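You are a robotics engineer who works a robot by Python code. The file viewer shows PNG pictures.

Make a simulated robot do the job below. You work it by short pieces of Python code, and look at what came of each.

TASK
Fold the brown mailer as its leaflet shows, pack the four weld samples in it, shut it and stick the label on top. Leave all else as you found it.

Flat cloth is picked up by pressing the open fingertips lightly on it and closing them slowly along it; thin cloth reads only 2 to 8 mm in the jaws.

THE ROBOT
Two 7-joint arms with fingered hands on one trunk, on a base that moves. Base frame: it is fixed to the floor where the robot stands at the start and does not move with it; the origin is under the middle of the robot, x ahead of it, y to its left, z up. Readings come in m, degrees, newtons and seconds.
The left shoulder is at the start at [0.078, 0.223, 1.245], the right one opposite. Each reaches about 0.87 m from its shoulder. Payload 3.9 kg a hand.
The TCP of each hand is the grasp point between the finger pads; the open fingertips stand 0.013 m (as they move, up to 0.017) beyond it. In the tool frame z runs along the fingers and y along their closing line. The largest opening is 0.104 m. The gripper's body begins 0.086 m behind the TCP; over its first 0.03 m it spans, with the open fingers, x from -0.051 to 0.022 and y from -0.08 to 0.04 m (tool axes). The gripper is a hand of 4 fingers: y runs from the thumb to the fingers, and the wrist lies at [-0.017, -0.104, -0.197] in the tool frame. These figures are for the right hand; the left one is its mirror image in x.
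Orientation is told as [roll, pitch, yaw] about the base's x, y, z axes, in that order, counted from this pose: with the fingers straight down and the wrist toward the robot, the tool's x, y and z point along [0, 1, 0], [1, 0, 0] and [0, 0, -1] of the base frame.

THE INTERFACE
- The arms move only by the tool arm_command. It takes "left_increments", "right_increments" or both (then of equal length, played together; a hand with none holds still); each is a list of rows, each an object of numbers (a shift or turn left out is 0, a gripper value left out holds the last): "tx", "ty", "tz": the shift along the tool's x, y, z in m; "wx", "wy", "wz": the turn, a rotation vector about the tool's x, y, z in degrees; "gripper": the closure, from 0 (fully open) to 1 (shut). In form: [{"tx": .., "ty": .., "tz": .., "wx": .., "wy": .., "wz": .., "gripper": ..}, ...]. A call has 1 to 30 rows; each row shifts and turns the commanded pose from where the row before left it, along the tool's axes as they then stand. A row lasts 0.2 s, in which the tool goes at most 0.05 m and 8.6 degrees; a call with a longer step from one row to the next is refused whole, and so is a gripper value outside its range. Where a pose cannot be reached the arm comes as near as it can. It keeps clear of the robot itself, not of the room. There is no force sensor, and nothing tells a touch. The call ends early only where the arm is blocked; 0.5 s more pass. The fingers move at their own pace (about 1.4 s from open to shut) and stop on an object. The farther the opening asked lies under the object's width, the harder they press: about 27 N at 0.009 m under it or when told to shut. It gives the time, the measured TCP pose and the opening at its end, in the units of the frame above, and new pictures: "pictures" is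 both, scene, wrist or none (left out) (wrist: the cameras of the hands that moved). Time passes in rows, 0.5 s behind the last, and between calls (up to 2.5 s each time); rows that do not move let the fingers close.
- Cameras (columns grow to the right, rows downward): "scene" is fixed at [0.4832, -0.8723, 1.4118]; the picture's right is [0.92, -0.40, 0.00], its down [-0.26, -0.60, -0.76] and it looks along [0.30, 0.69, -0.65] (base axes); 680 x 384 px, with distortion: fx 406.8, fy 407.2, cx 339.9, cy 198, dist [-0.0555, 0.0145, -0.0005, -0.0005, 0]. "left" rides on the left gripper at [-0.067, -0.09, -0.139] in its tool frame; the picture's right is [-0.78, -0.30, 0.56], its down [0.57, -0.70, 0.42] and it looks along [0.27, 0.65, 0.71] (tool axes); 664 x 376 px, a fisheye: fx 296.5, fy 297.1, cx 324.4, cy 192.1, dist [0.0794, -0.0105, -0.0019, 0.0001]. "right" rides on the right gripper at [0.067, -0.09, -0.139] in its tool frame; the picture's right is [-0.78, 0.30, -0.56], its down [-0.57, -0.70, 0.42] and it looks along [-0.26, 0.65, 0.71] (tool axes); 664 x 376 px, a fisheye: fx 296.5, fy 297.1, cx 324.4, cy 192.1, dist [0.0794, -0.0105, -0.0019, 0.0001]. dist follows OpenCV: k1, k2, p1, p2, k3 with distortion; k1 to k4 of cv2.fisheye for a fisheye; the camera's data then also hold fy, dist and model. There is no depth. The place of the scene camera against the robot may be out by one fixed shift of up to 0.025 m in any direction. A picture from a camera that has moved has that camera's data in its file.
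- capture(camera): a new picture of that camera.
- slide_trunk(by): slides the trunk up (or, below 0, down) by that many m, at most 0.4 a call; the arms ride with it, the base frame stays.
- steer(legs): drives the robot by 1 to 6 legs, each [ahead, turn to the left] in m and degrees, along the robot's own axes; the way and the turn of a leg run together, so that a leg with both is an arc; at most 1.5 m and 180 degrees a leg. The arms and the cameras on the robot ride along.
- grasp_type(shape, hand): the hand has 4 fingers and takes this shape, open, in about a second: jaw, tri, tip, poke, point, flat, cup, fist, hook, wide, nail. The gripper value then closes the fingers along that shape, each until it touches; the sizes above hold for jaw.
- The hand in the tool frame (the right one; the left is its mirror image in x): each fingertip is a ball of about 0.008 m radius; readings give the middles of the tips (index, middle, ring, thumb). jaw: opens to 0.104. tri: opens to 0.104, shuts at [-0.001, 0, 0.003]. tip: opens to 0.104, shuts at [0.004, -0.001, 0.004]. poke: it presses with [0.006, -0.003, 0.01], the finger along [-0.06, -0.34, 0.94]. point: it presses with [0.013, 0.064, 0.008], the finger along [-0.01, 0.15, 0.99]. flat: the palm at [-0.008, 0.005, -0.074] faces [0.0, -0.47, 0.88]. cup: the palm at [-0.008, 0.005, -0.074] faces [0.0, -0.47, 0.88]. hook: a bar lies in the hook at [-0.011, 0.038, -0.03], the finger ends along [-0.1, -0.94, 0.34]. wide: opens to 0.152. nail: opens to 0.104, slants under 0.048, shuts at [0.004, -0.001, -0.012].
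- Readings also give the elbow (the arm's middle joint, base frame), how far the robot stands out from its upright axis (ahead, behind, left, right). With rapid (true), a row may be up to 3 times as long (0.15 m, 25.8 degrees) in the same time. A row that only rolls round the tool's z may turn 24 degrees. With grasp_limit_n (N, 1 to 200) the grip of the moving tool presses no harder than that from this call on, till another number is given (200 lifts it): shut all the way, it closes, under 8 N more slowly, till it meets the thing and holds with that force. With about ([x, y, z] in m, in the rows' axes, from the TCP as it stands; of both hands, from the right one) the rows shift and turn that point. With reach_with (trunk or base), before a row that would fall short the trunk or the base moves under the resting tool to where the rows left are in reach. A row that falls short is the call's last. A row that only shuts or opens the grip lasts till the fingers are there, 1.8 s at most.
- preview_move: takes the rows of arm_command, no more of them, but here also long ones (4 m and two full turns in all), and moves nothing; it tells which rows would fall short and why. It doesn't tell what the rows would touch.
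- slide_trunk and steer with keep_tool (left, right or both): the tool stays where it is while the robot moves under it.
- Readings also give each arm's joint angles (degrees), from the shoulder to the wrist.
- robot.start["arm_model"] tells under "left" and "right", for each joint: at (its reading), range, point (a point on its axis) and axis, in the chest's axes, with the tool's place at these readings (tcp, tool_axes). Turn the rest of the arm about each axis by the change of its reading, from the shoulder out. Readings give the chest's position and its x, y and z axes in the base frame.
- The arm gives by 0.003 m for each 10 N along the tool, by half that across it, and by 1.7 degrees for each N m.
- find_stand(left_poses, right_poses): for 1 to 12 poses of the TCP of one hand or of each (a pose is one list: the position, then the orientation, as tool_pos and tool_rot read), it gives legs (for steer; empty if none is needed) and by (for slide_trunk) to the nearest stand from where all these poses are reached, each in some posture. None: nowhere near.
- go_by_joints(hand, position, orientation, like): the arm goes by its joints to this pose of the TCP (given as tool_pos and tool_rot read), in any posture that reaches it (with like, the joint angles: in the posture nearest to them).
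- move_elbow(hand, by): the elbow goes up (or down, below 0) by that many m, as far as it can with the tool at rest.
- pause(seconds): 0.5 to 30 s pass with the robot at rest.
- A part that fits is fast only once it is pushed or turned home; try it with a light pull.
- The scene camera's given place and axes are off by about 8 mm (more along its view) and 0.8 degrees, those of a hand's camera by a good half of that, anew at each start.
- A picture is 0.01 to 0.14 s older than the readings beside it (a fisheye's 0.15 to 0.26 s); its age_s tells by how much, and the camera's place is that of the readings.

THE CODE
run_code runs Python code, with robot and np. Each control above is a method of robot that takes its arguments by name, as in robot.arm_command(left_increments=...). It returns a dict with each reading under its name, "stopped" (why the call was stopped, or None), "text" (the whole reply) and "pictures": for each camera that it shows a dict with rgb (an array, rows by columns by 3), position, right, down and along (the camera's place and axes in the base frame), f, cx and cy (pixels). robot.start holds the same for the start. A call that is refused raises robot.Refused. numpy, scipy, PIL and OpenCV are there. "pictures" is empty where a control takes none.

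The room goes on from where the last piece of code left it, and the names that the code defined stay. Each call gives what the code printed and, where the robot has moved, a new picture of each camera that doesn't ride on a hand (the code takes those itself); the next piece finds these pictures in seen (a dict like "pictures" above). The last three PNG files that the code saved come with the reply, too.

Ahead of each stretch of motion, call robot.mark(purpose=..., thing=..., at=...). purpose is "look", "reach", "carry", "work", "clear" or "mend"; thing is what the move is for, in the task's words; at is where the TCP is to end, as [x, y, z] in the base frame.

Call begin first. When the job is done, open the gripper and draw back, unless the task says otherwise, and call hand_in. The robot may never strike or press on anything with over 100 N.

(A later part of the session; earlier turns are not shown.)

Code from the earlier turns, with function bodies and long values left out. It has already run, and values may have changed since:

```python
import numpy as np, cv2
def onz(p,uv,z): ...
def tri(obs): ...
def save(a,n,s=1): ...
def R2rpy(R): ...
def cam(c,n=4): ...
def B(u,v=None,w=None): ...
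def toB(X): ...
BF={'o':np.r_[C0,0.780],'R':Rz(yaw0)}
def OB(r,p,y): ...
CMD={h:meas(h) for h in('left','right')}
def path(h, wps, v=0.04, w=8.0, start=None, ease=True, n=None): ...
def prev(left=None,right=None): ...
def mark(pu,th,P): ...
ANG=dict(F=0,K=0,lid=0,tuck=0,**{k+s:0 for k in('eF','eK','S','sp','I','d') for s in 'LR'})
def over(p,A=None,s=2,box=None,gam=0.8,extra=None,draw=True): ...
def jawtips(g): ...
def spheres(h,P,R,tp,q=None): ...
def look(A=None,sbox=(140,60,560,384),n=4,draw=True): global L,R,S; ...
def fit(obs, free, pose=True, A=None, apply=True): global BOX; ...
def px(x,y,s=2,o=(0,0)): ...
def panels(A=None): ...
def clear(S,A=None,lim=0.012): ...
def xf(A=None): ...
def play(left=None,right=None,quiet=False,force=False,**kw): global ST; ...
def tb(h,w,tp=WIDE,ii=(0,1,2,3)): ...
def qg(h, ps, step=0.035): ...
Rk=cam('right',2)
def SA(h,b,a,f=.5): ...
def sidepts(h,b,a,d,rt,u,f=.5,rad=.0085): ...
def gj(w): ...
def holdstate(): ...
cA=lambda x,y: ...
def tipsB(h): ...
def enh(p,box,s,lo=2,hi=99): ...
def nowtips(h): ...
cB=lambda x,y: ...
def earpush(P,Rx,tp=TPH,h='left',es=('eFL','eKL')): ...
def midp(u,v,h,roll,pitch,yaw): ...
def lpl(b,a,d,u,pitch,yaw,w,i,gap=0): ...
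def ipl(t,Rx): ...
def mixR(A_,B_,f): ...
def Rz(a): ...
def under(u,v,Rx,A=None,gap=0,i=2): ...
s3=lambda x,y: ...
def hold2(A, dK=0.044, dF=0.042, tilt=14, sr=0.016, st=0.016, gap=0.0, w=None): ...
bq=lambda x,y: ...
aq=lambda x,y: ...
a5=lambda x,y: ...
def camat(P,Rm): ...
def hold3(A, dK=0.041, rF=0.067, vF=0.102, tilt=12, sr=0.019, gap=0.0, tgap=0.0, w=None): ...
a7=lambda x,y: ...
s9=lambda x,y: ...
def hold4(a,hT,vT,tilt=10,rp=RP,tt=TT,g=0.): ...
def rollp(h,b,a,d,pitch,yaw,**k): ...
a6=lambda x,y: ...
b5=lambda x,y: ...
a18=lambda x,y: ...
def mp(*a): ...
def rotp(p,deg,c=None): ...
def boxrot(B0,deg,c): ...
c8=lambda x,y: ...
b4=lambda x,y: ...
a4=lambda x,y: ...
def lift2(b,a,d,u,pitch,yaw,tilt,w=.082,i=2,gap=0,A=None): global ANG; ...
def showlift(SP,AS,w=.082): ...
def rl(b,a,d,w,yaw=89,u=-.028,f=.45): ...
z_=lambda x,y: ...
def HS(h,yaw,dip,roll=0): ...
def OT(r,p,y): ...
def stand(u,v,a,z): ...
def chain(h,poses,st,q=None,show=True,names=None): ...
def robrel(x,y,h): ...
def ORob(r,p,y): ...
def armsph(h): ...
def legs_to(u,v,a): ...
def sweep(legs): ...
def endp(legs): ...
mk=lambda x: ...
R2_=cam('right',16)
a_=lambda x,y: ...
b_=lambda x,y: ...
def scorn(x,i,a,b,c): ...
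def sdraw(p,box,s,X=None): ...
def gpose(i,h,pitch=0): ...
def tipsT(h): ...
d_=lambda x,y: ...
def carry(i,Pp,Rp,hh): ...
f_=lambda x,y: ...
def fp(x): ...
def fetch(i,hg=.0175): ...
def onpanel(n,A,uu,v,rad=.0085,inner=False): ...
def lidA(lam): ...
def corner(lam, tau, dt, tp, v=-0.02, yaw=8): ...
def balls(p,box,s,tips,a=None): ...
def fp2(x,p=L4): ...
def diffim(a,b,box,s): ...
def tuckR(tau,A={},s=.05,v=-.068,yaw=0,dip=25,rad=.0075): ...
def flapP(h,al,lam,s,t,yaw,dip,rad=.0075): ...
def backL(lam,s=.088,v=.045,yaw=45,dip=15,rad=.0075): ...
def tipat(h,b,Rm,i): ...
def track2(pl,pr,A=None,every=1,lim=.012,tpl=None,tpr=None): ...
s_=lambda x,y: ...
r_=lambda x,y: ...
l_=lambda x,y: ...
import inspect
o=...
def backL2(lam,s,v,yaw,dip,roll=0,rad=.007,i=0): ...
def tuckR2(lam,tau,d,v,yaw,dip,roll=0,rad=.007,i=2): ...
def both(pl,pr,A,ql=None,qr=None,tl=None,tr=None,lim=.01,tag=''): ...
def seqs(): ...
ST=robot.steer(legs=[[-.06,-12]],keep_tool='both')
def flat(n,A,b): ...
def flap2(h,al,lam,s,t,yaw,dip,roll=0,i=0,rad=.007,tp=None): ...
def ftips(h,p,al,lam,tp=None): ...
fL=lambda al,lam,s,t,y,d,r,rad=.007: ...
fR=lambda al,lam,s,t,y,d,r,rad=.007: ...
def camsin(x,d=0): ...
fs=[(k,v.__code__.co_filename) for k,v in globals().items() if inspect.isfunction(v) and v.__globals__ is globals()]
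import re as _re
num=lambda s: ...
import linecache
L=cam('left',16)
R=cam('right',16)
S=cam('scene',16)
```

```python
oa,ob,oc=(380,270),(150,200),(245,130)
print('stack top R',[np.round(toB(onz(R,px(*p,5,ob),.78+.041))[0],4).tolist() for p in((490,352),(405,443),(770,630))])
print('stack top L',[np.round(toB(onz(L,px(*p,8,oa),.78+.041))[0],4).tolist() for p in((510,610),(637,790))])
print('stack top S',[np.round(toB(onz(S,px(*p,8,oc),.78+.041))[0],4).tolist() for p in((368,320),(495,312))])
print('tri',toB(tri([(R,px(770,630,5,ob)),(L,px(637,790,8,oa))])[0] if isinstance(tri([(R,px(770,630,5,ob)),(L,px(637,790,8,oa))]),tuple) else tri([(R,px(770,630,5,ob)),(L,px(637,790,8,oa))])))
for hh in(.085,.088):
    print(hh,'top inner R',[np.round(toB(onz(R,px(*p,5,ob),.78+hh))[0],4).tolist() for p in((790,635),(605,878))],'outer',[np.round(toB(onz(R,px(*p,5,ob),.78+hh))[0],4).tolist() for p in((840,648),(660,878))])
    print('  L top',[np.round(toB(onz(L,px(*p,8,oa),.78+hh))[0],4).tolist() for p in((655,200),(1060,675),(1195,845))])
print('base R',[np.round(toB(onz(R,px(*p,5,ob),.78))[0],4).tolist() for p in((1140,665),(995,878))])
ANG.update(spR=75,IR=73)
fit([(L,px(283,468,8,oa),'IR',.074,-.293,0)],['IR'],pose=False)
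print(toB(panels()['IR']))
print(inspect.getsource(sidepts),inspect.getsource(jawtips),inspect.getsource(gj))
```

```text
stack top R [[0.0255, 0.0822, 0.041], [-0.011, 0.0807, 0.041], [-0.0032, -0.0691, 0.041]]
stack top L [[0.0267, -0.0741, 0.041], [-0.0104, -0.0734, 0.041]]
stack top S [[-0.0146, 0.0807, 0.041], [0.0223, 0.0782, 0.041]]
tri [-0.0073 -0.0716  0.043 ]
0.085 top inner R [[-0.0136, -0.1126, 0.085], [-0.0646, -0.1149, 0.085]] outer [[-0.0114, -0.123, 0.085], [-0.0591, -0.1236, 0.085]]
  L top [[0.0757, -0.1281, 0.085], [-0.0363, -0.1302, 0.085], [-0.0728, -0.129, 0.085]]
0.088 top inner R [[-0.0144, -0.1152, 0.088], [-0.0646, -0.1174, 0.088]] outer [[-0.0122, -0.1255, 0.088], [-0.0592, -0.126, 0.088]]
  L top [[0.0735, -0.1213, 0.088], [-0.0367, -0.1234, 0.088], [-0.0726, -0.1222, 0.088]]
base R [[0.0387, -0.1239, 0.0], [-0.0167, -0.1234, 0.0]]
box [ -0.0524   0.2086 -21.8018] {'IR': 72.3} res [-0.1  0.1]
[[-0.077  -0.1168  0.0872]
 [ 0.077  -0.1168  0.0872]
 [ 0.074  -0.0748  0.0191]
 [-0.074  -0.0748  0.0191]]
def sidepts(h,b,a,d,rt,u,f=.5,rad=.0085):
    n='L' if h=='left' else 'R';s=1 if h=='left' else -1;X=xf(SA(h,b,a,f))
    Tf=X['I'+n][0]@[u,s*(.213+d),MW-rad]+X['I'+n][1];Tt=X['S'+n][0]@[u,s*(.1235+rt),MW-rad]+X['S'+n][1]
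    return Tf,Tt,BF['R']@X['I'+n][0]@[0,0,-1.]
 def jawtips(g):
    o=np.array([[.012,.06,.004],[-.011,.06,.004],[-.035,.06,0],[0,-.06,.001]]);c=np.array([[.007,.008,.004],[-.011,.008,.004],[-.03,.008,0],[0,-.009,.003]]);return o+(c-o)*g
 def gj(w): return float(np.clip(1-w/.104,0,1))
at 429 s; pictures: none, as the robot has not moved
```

```python
print(tipsB('right'),R2rpy(BF['R'].T@CMD['right'][1]))
sq=[]
for b,a,d,pt,f in((90.5,147,.036,-16,.5),(90.5,156,.041,-14,.5),(90.5,164,.046,-12,.5),(90.5,171,.05,-12,.5),(90.5,177,.054,-12,.5)):
    P,Rx,w=rollp('right',b,a,d,pt,90,u=-.028,f=f);sq.append((P,Rx,gj(w)));print(a,toB(P),R2rpy(BF['R'].T@Rx),round(w,4),tb('right',sq[-1],jawtips(gj(w)),(0,2,3)))
Ra=OB(0,-14,90);Rc0=CMD['right'][1]
top=(B(-.018,-.114,.118),Ra)
wr=[tipat('right',(.028,-.172,.187),mixR(Rc0,Ra,.06),0),tipat('right',(.008,-.186,.197),mixR(Rc0,Ra,.22),0),tipat('right',(-.02,-.14,.175),mixR(Rc0,Ra,.62),0),(B(-.019,-.118,.14),mixR(Rc0,Ra,.94)),top]
pr=path('right',wr,v=.028,w=7.5)
track2(None,pr,[{'dR':a,'lid':lidA(87)} for a in(52,45,38,30)])
prev(None,pr);
```

```text
[[ 0.0403 -0.1459  0.1806]
 [ 0.0442 -0.1549  0.1619]
 [ 0.051  -0.1668  0.1448]
 [-0.0273 -0.1725  0.1619]] [62.7118 -8.0122 17.6046]
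147 [-0.0197 -0.1126  0.0596] [  0. -16.  90.] 0.0266 [[-0.028, -0.091, 0.062], [0.012, -0.092, 0.065], [-0.02, -0.133, 0.051]]
156 [-0.0198 -0.1136  0.0517] [  0. -14.  90.] 0.0239 [[-0.028, -0.093, 0.053], [0.011, -0.094, 0.057], [-0.02, -0.133, 0.044]]
164 [-0.02   -0.1153  0.0445] [  0. -12.  90.] 0.02 [[-0.028, -0.097, 0.044], [0.011, -0.098, 0.048], [-0.02, -0.133, 0.038]]
171 [-0.0203 -0.1177  0.0385] [  0. -12.  90.] 0.0153 [[-0.028, -0.101, 0.038], [0.01, -0.102, 0.042], [-0.02, -0.133, 0.032]]
177 [-0.0205 -0.1201  0.0332] [  0. -12.  90.] 0.0103 [[-0.028, -0.106, 0.032], [0.01, -0.107, 0.036], [-0.021, -0.133, 0.028]]
0 LR320  | r [0.035, -0.158, 0.183] q4 94 m49 dR:3(#7)
1 LR338  | r [0.025, -0.176, 0.189] q4 94 m49 dR:3(#7)
2 LR349  | r [0.012, -0.185, 0.196] q4 95 m48 
3 LR347  | r [0.007, -0.183, 0.197] q4 94 m49 
4 LR339  | r [0.002, -0.175, 0.194] q4 93 m49 dR:12(#18)
5 LR328  | r [-0.005, -0.164, 0.189] q4 93 m47 dR:3(#32)
6 LR316  | r [-0.012, -0.152, 0.182] q4 93 m45 dR:-7(#30)
7 LR304  | r [-0.019, -0.139, 0.175] q4 93 m44 dR:-3(#28)
8 LR289  | r [-0.024, -0.124, 0.17] q4 93 m44 dR:6(#27)
9 LR271  | r [-0.025, -0.105, 0.163] q4 93 m44 
10 LR254  | r [-0.025, -0.089, 0.155] q4 92 m44 
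11 LR242  | r [-0.027, -0.08, 0.139] q4 90 m45 
12 LR238  | r [-0.028, -0.078, 0.123] q4 89 m46 dR:9(#34)
13 rows: every row is in reach
right fingertips at the last pose, as now bent (base frame): [[0.638, -0.289, 0.903], [0.658, -0.294, 0.903], [0.679, -0.3, 0.907], [0.632, -0.361, 0.886]]
at 429 s; pictures: scene
```

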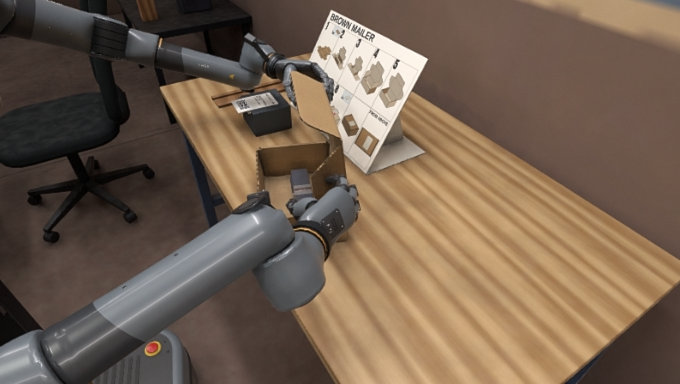

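```python
top=(B(-.028,-.115,.118),Ra)
wr=[tipat('right',(.026,-.172,.187),mixR(Rc0,Ra,.06),0),tipat('right',(-.004,-.183,.195),mixR(Rc0,Ra,.22),0),tipat('right',(-.038,-.138,.175),mixR(Rc0,Ra,.62),0),(B(-.032,-.119,.14),mixR(Rc0,Ra,.94)),top]
pr=path('right',wr,v=.028,w=8)
track2(None,pr,[{'dR':a,'lid':lidA(87)} for a in(52,45,38,30)])
for al in(15,25,35):
    print(al,[clear(spheres('right',B(uu,-.12,hh),OB(0,-12,90),jawtips(.9)),{'dR':al,'lid':lidA(87),'IR':90,'spR':88},.03).split('IR')[-1] for uu in(-.025,) for hh in(.06,.03,.007)])
```

```text
0 LR319  | r [0.035, -0.158, 0.183] q4 94 m49 dR:3(#7)
1 LR337  | r [0.022, -0.174, 0.189] q4 95 m48 dR:0(#7)
2 LR346  | r [0.003, -0.182, 0.194] q4 97 m46 
3 LR345  | r [-0.005, -0.181, 0.195] q4 97 m46 
4 LR338  | r [-0.012, -0.173, 0.193] q4 97 m46 
5 LR327  | r [-0.02, -0.162, 0.188] q4 97 m46 dR:10(#30)
6 LR315  | r [-0.029, -0.149, 0.182] q4 97 m46 dR:3(#29)
7 LR304  | r [-0.037, -0.137, 0.175] q4 98 m45 dR:12(#28)
8 LR290  | r [-0.042, -0.123, 0.17] q4 98 m45 
9 LR272  | r [-0.042, -0.104, 0.163] q4 97 m45 
10 LR255  | r [-0.04, -0.089, 0.154] q4 96 m45 
11 LR244  | r [-0.039, -0.081, 0.138] q4 94 m45 
12 LR239  | r [-0.038, -0.079, 0.123] q4 92 m46 
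15 [':1(#33)', ':0(#33) table:16(#46)', ':-6(#38) table:-7(#46)']
25 [':1(#33) dR:21(#34)', ':0(#33) dR:23(#47) table:16(#46)', ':-6(#38) dR:26(#47) table:-7(#46)']
35 [':1(#33) dR:10(#34)', ':0(#33) dR:17(#34) table:16(#46)', ':-6(#38) dR:20(#47) table:-7(#46)']
at 429 s; pictures: none, as the robot has not moved
```

```python
wr[1]=tipat('right',(-.008,-.183,.195),mixR(Rc0,Ra,.22),0);wr[2]=tipat('right',(-.045,-.138,.175),mixR(Rc0,Ra,.62),0)
pr=path('right',wr,v=.028,w=8)
mark('mend','right inner wall of the mailer, out of its slots',top[0])
play(None,pr)
print(tipsB('right'))
look({'dR':25})
```

```text
left B [0.0498 0.1833 0.1711] err mm [0.4 2.  0.4] deg 0.4 w 0.0532 q [37.0, 47.0, -46.0, 49.9, -17.5, 49.8, 136.9]
right B [-0.0281 -0.1163  0.1172] err mm [-0.1 -1.3 -0.8] deg 0.3 w 0.0573 q [36.5, 39.8, -33.3, 92.0, 91.2, -65.8, -51.0]
[[-0.0381 -0.0811  0.122 ]
 [-0.0172 -0.0805  0.1218]
 [ 0.0044 -0.0809  0.1257]
 [-0.0284 -0.1514  0.1055]]
at 432 s; pictures: scene, l.png, r.png, s.png
```

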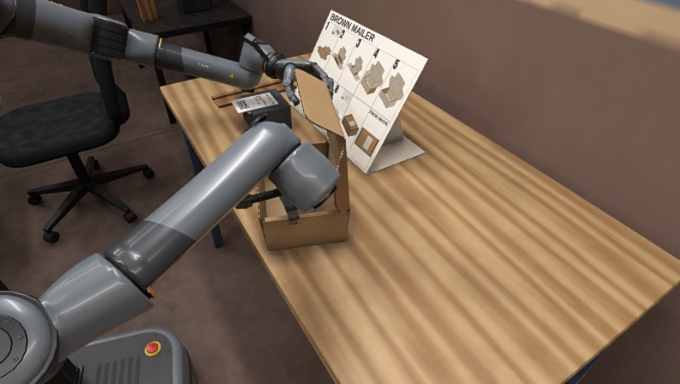

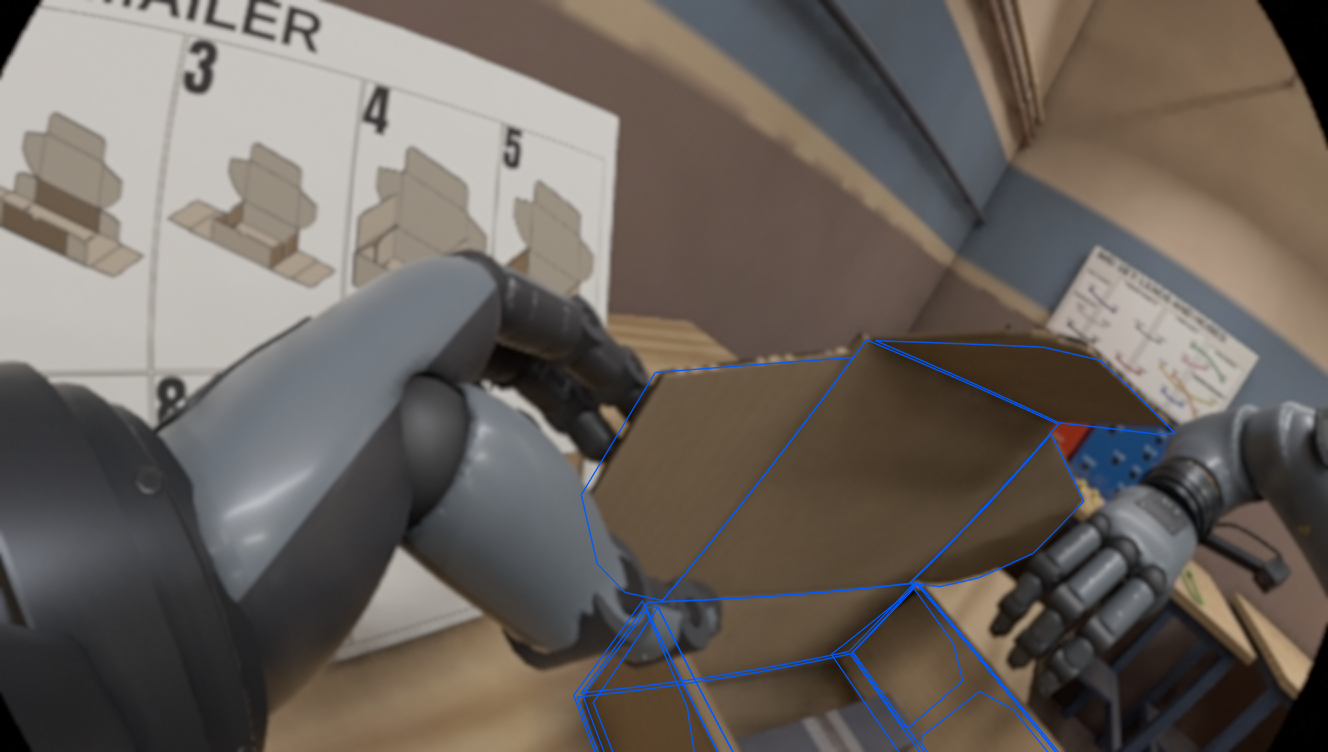

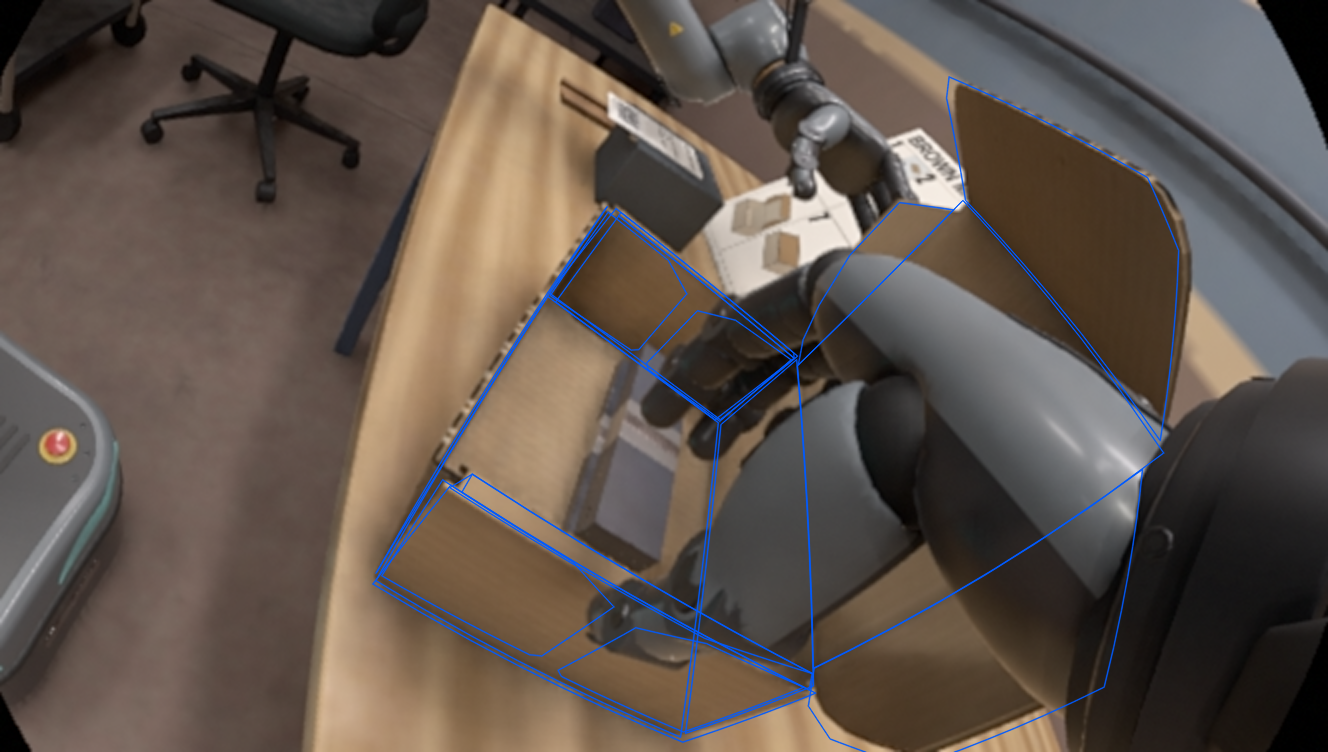

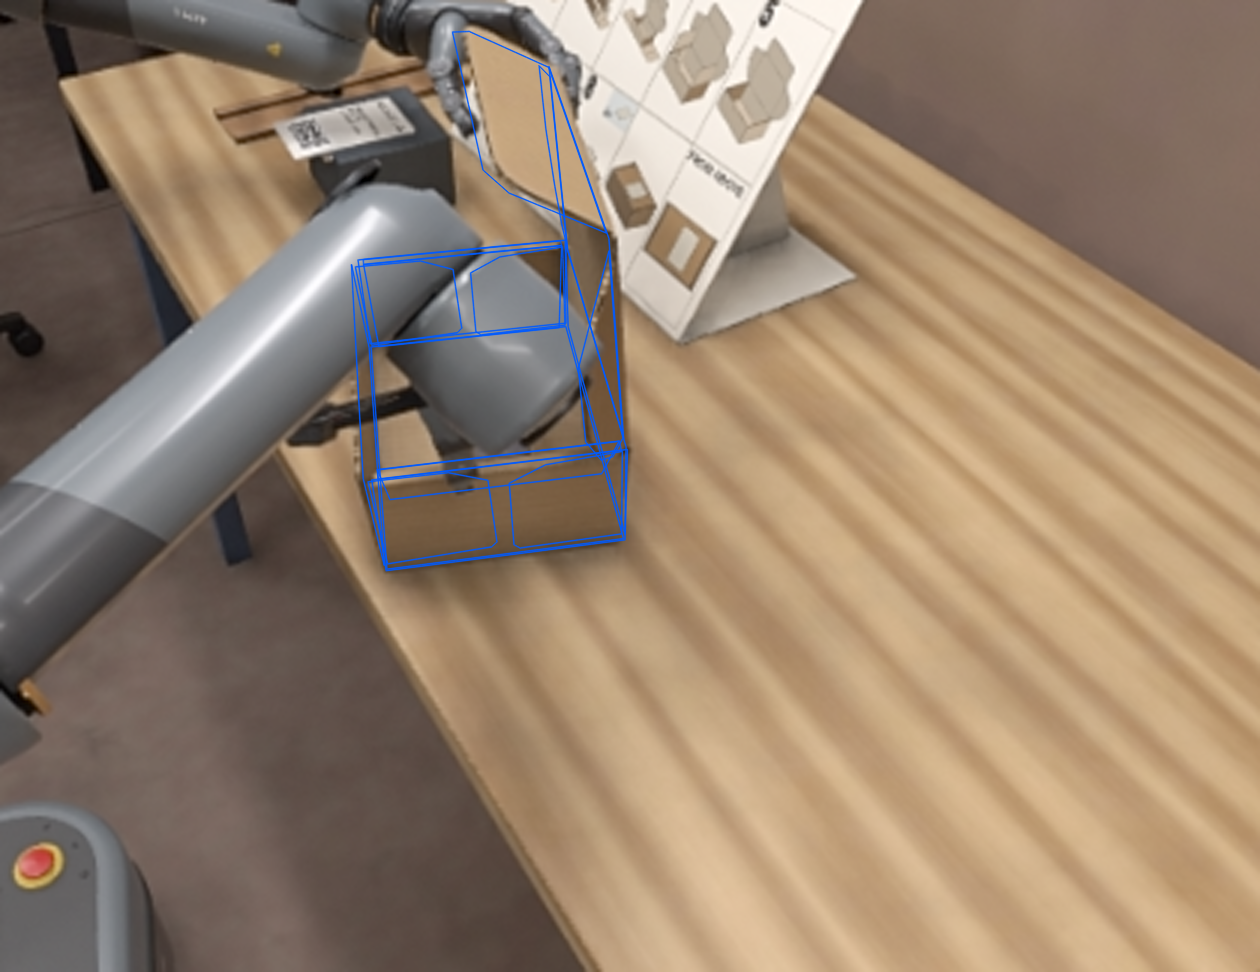

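```python
R=cam('right',16);L=cam('left',8)
save(enh(R,(180,190,310,310),8),'a.png');save(over(R,None,8,(180,190,310,310)),'b.png');save(enh(L,(380,270,550,376),7),'c.png')
```

```text
at 432 s; pictures: a.png, b.png, c.png
```

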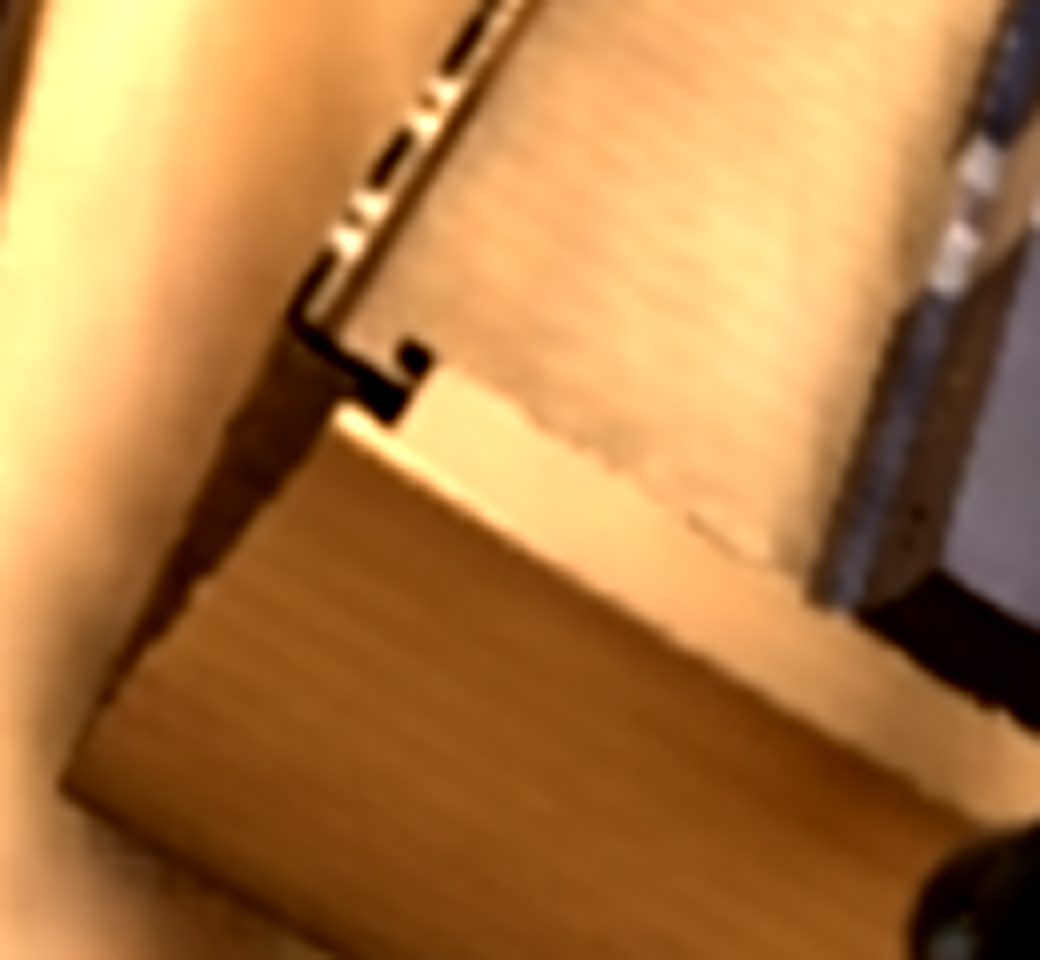

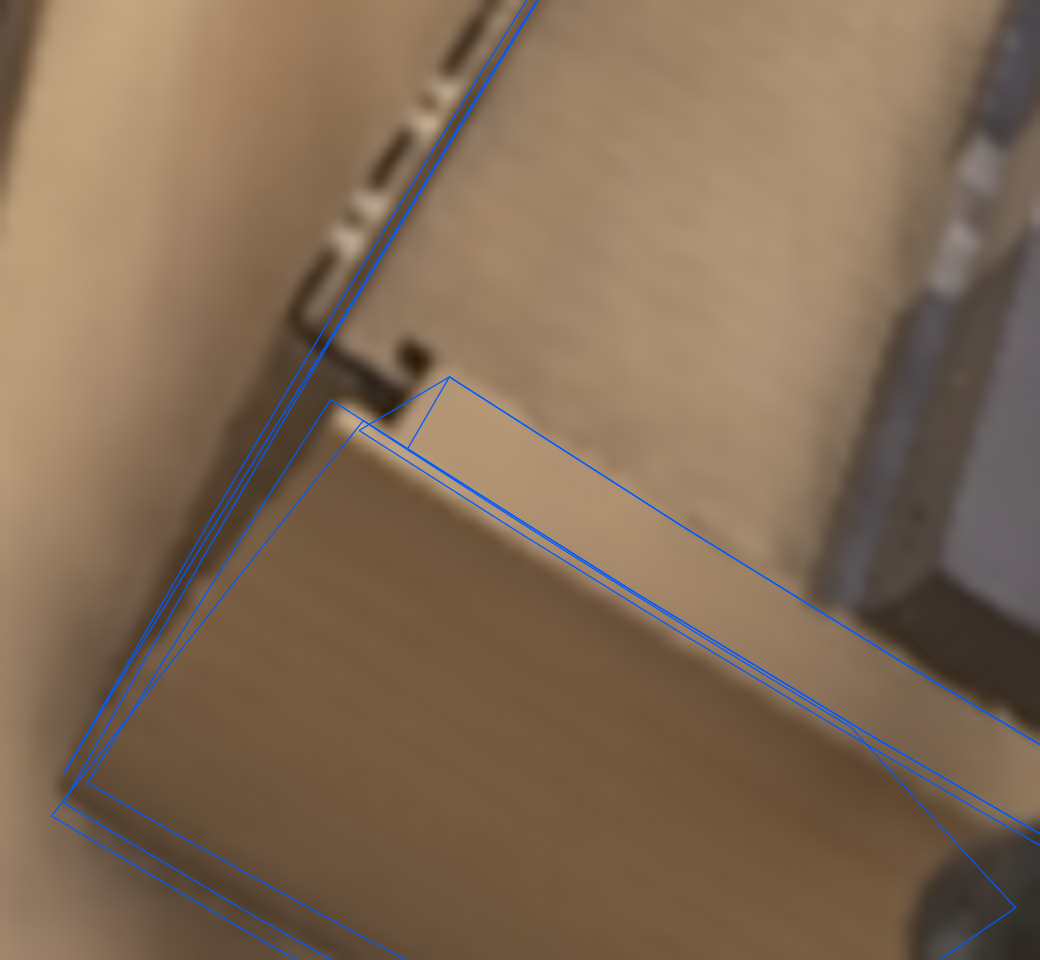

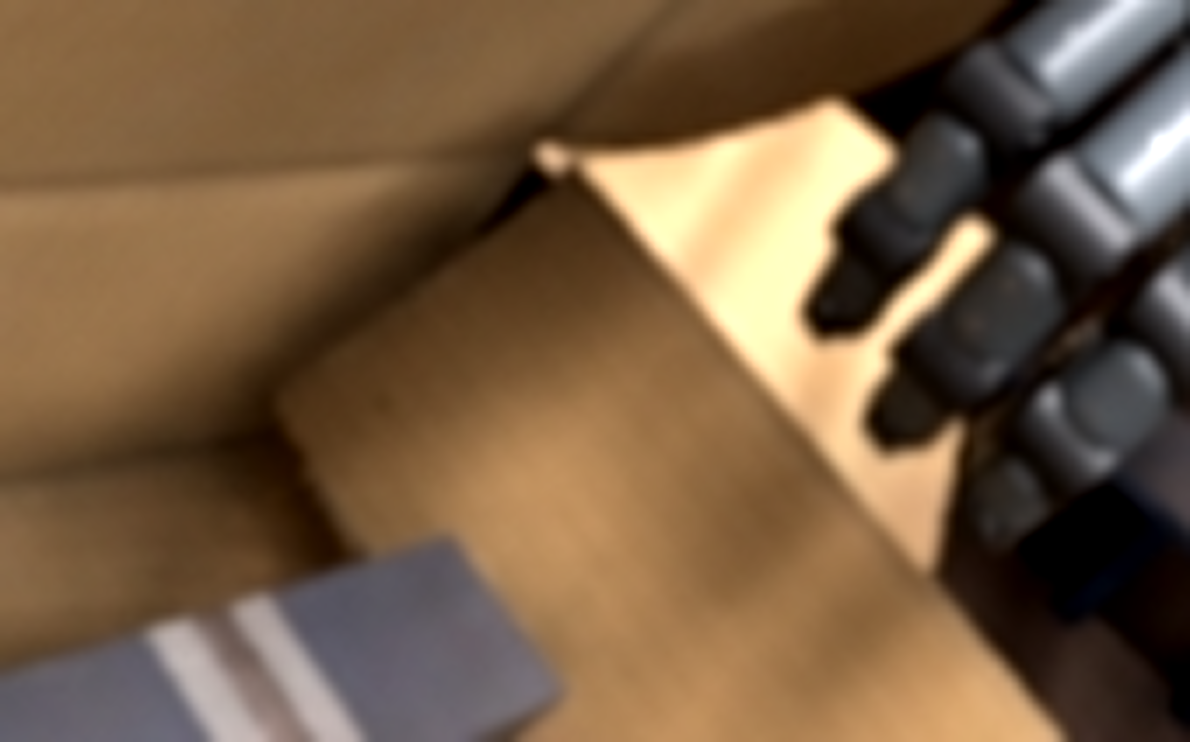

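```python
p1=qg('right',path('right',[(B(-.023,-.1135,.085),OB(0,-15,90),gj(.040)),(sq[0][0],sq[0][1],gj(.031))],v=.014))
pr=p1+[sq[0],sq[1],sq[1],sq[2],sq[2],sq[3],sq[3],(sq[4][0],sq[4][1],sq[3][2]),(sq[4][0],sq[4][1],1.),(sq[4][0],sq[4][1],1.)]
pr[len(p1)+1]=(sq[1][0],sq[1][1],sq[0][2]);pr[len(p1)+2]=(sq[1][0],sq[1][1],gj(.023))
pr[len(p1)+3]=(sq[2][0],sq[2][1],gj(.023));pr[len(p1)+4]=(sq[2][0],sq[2][1],gj(.019))
print([(round(toB(p[0])[2],3),round((1-p[2])*.104,4)) for p in pr])
mark('mend','right inner wall of the mailer: press it out against the ears',sq[4][0])
play(None,pr,grasp_limit_n=16)
print(tipsB('right'))
ANG.update(SA('right',90.5,178,.5));ANG['dR']=25
look(n=8);save(enh(L,(380,270,550,376),7),'s.png')
```

```text
[(np.float64(0.112), 0.056), (np.float64(0.101), 0.0475), (np.float64(0.089), 0.0419), (np.float64(0.077), 0.0372), (np.float64(0.065), 0.0372), (np.float64(0.06), 0.031), (np.float64(0.06), 0.0266), (np.float64(0.052), 0.0266), (np.float64(0.052), 0.023), (np.float64(0.045), 0.023), (np.float64(0.045), 0.019), (np.float64(0.038), 0.0153), (np.float64(0.038), 0.0153), (np.float64(0.033), 0.0153), (np.float64(0.033), 0.0), (np.float64(0.033), 0.0)]
left B [0.0496 0.1817 0.1734] err mm [0.2 0.5 2.7] deg 0.4 w 0.0532 q [37.0, 47.0, -46.0, 49.8, -17.5, 49.8, 136.9]
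right B [-0.0193 -0.1209  0.0383] err mm [ 1.2 -0.8  5.1] deg 0.5 w 0.0177 q [35.4, 34.5, -36.4, 81.0, 88.8, -62.5, -60.1]
[[-0.027  -0.1096  0.0384]
 [-0.0089 -0.1076  0.0395]
 [ 0.0118 -0.1072  0.0421]
 [-0.019  -0.1309  0.0361]]
at 436 s; pictures: scene, l.png, r.png, s.png
```

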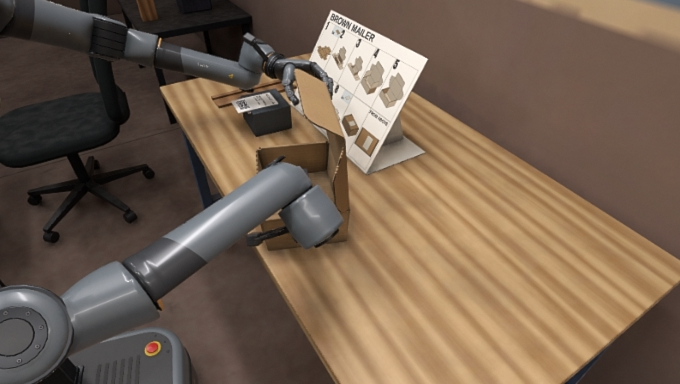

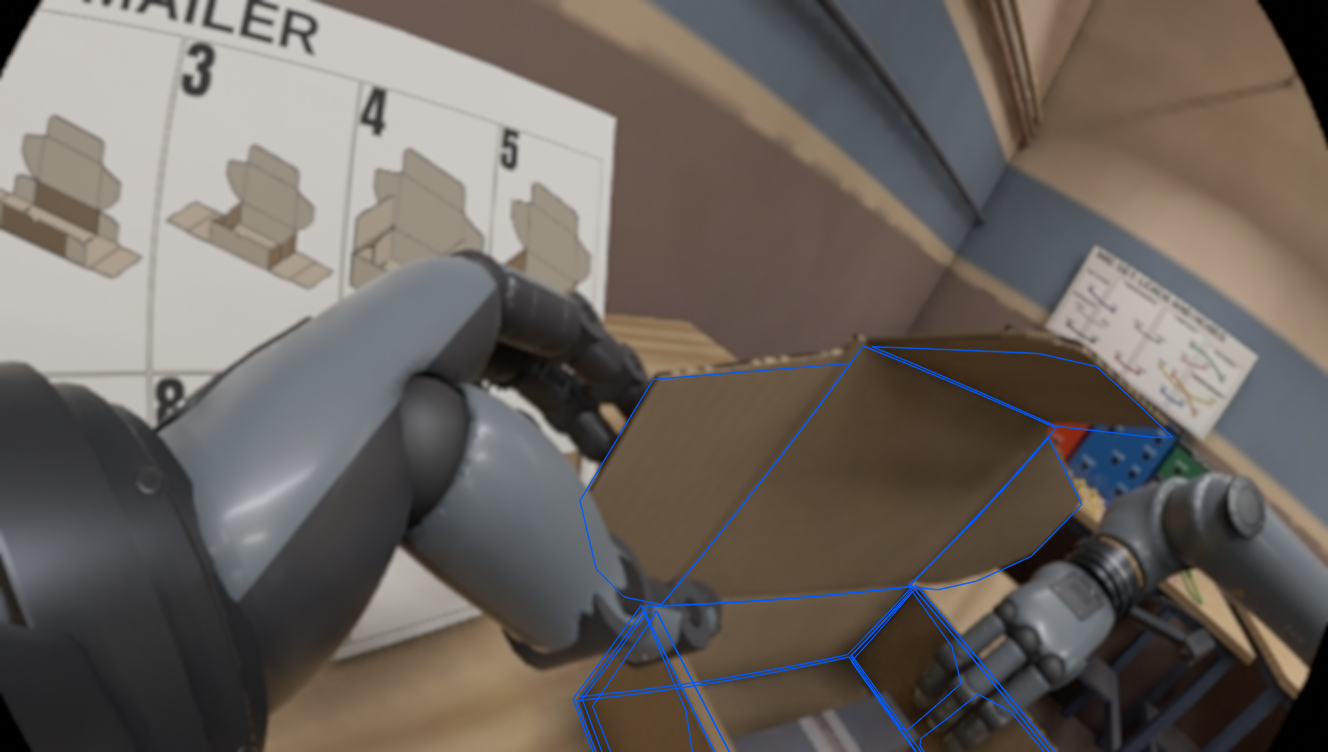

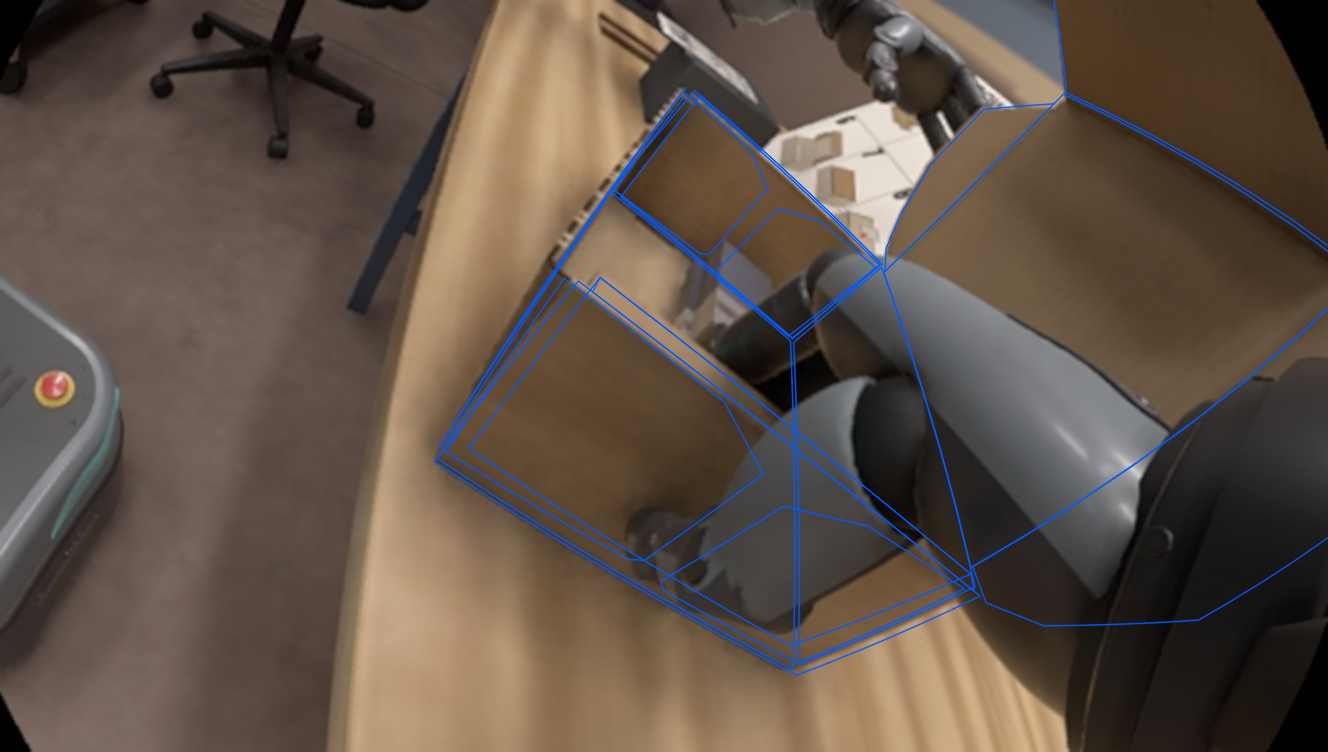

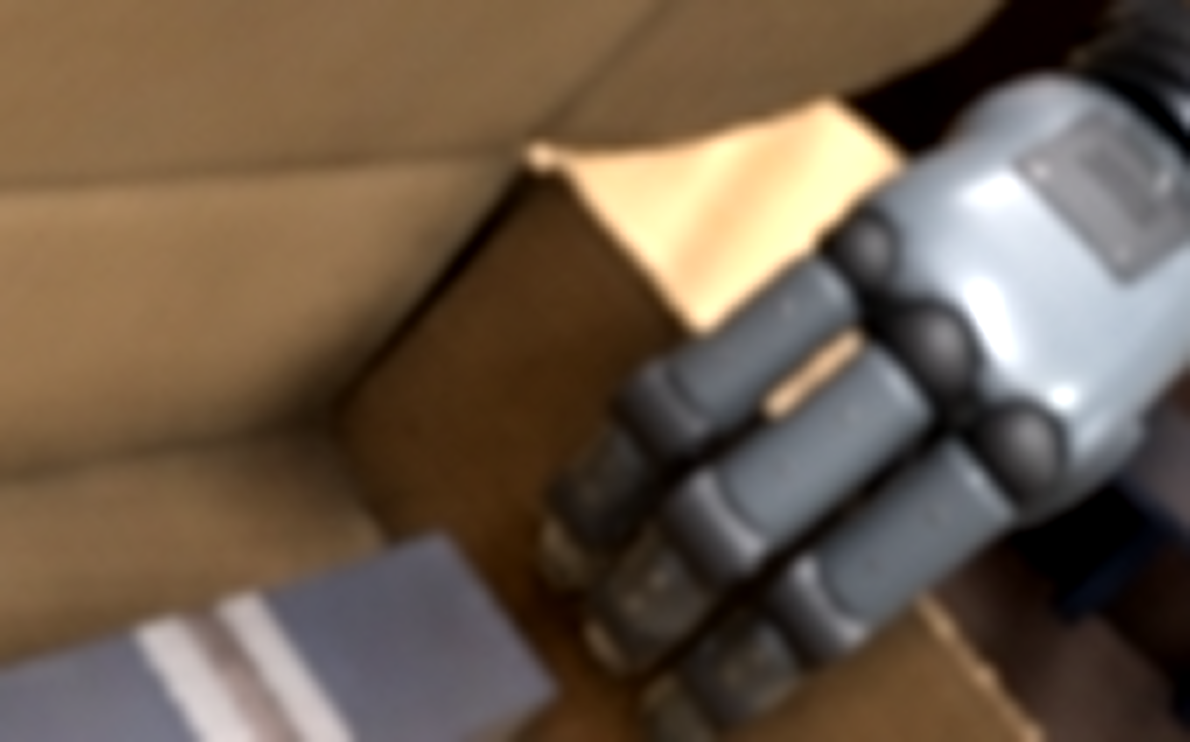

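```python
P0,R0_=CMD['right'];b0=toB(P0)
pr=[(B(b0[0],-.1195,h),R0_,1.0) for h in(.033,.030,.026,.022,.018,.015,.015)]
mark('work','top of the right wall of the mailer: press the tabs down into their slots',pr[-1][0])
play(None,pr,grasp_limit_n=27)
print(tipsB('right'))
La_=L;L=cam('left',12);R=cam('right',12)
save(enh(L,(380,270,550,376),7),'l.png');save(enh(R,(270,60,480,280),5),'r.png')
```

```text
left B [0.0482 0.1805 0.1744] err mm [-1.3 -0.8  3.7] deg 0.5 w 0.0528 q [37.0, 46.9, -46.0, 49.8, -17.5, 49.8, 136.9]
right B [-0.0194 -0.1237  0.0305] err mm [ 1.1 -4.2 15.5] deg 0.9 w 0.0143 q [35.2, 33.6, -36.4, 79.1, 88.9, -62.0, -62.1]
[[-0.0277 -0.1112  0.0308]
 [-0.008  -0.1102  0.0306]
 [ 0.0122 -0.1098  0.0338]
 [-0.0178 -0.1304  0.0298]]
at 437 s; pictures: scene, l.png, r.png
```

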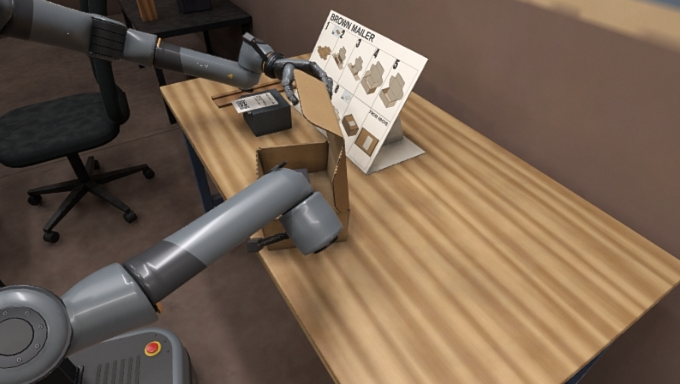

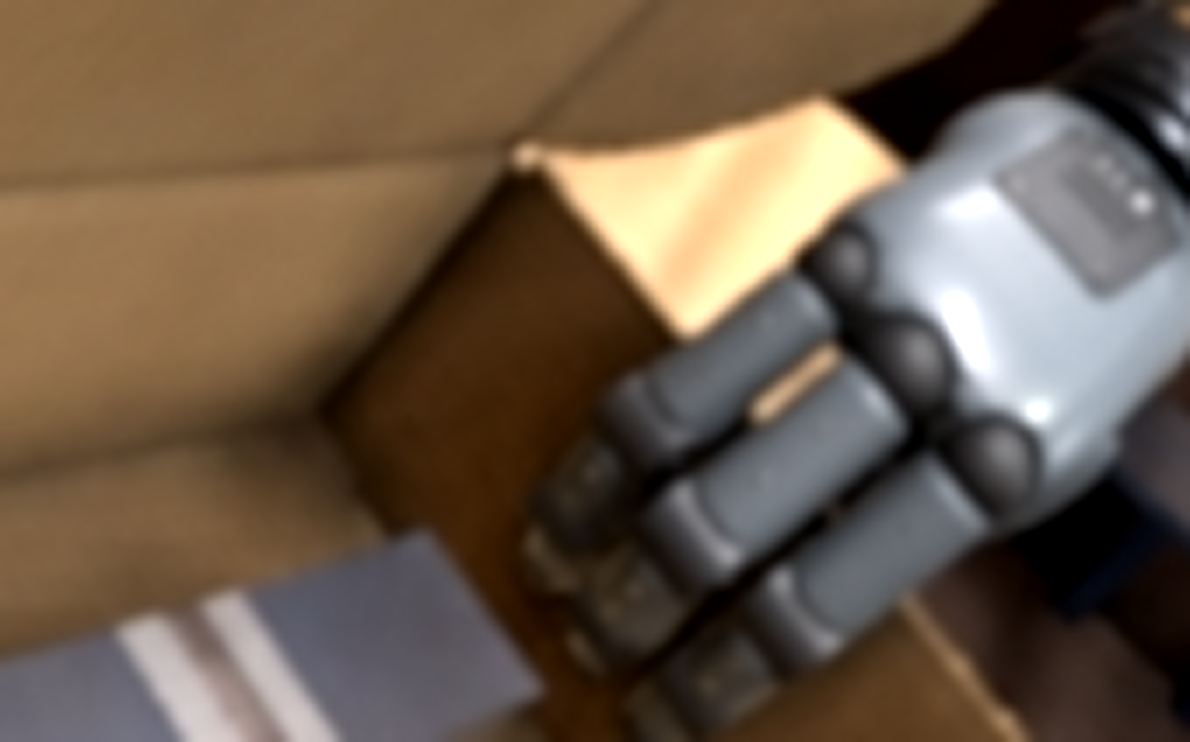

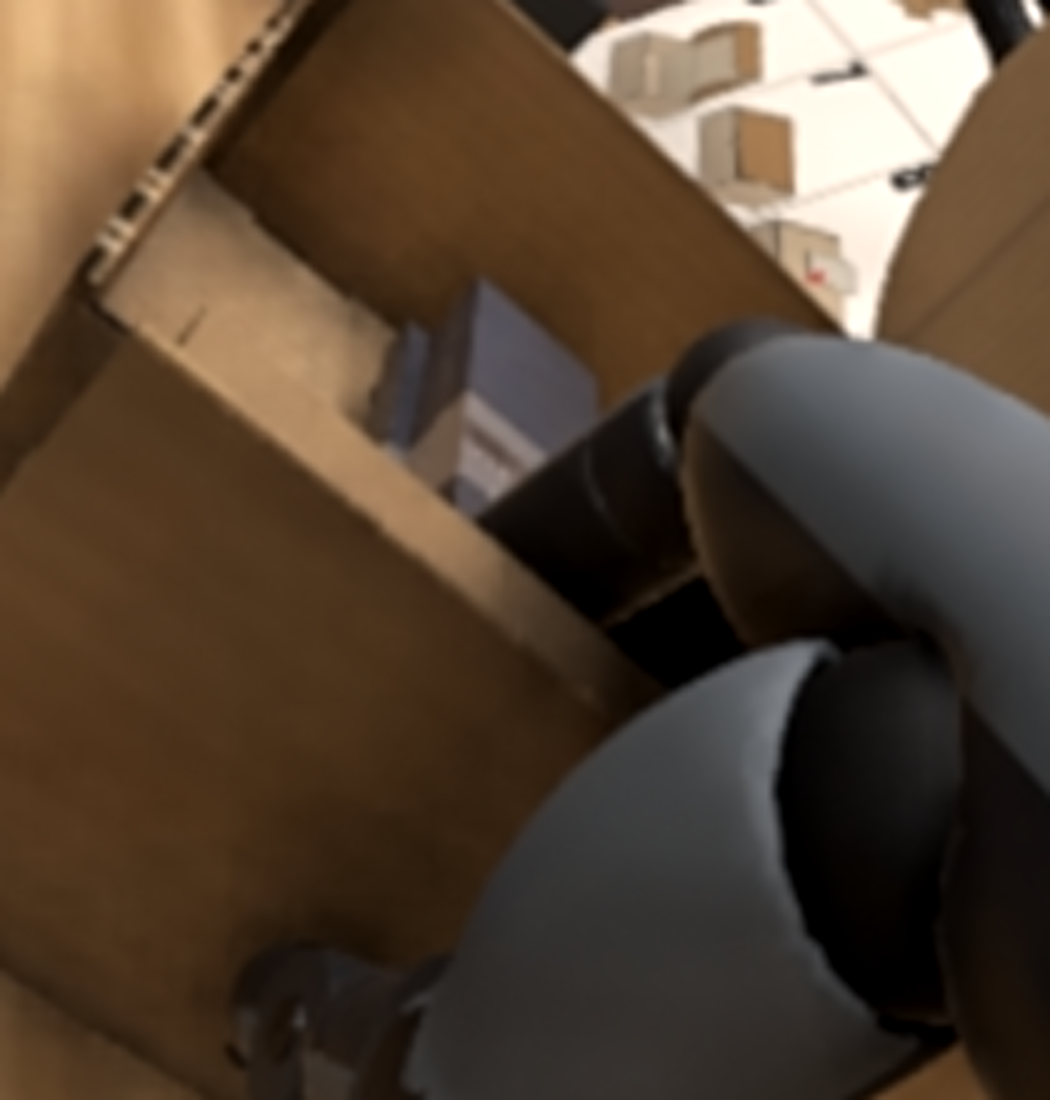

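```python
L=cam('left',40)
bx=(410,305,460,355)
a1=enh(La_,bx,14,1,97);a2=enh(L,bx,14,1,97)
save(np.hstack([a1,a2]),'a.png')
X=xf({**SA('right',90,180,.5)})
pts=np.array([B(.074,-.1152,.0055),B(.0585,-.1152,.0055),B(.0585,-.1152,.003),B(.0255,-.1152,.003),B(.077,-.1152,.087)])
save(over(L,None,12,(405,280,475,360),gam=.55,extra=pts,draw=False),'b.png')
print(ST['text'])
```

```text
t: 437.3
left_tool_pos: [0.7669, -0.0533, 0.9544]
left_tool_rot: [-67.5, -11.5, -11.2]
left_gripper_width: 0.0528
left_shape: wide
left_fingertips: [[-0.0101, 0.0336, 0.0036], [0.0109, 0.0352, 0.0037], [0.0329, 0.0348, 0.0003], [0.0007, -0.0356, 0.0029]]
left_joint angles: [37.0, 46.9, -46.0, 49.8, -17.5, 49.8, 136.9]
left_elbow: [0.3577, 0.1763, 1.0708]
right_tool_pos: [0.6358, -0.336, 0.8105]
right_tool_rot: [-0.7, -12.5, 77.4]
right_gripper_width: 0.0143
right_shape: jaw
right_fingertips: [[0.0084, 0.0123, 0.0023], [-0.0113, 0.0133, 0.003], [-0.0315, 0.0144, 0.0002], [-0.0016, -0.0067, -0.0007]]
right_joint angles: [35.2, 33.6, -36.4, 79.1, 88.9, -62.0, -62.1]
right_elbow: [0.2817, -0.5683, 1.0343]
right joints allow a turn about the tool's z of: [160.0, -60.0]
trunk travel left (down, up): [-0.672, 0.268]
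robot x, y, heading: [0.0616, -0.1918, -6.5]
stands out: [0.758, 0.237, 0.479, 0.43]
chest position: [0.0575, -0.1933, 1.2176]
chest axes: [[0.9939, -0.1107, 0.003], [0.1107, 0.9939, 0.0012], [-0.0031, -0.0008, 1.0]]
at 437 s; pictures: a.png, b.png
```

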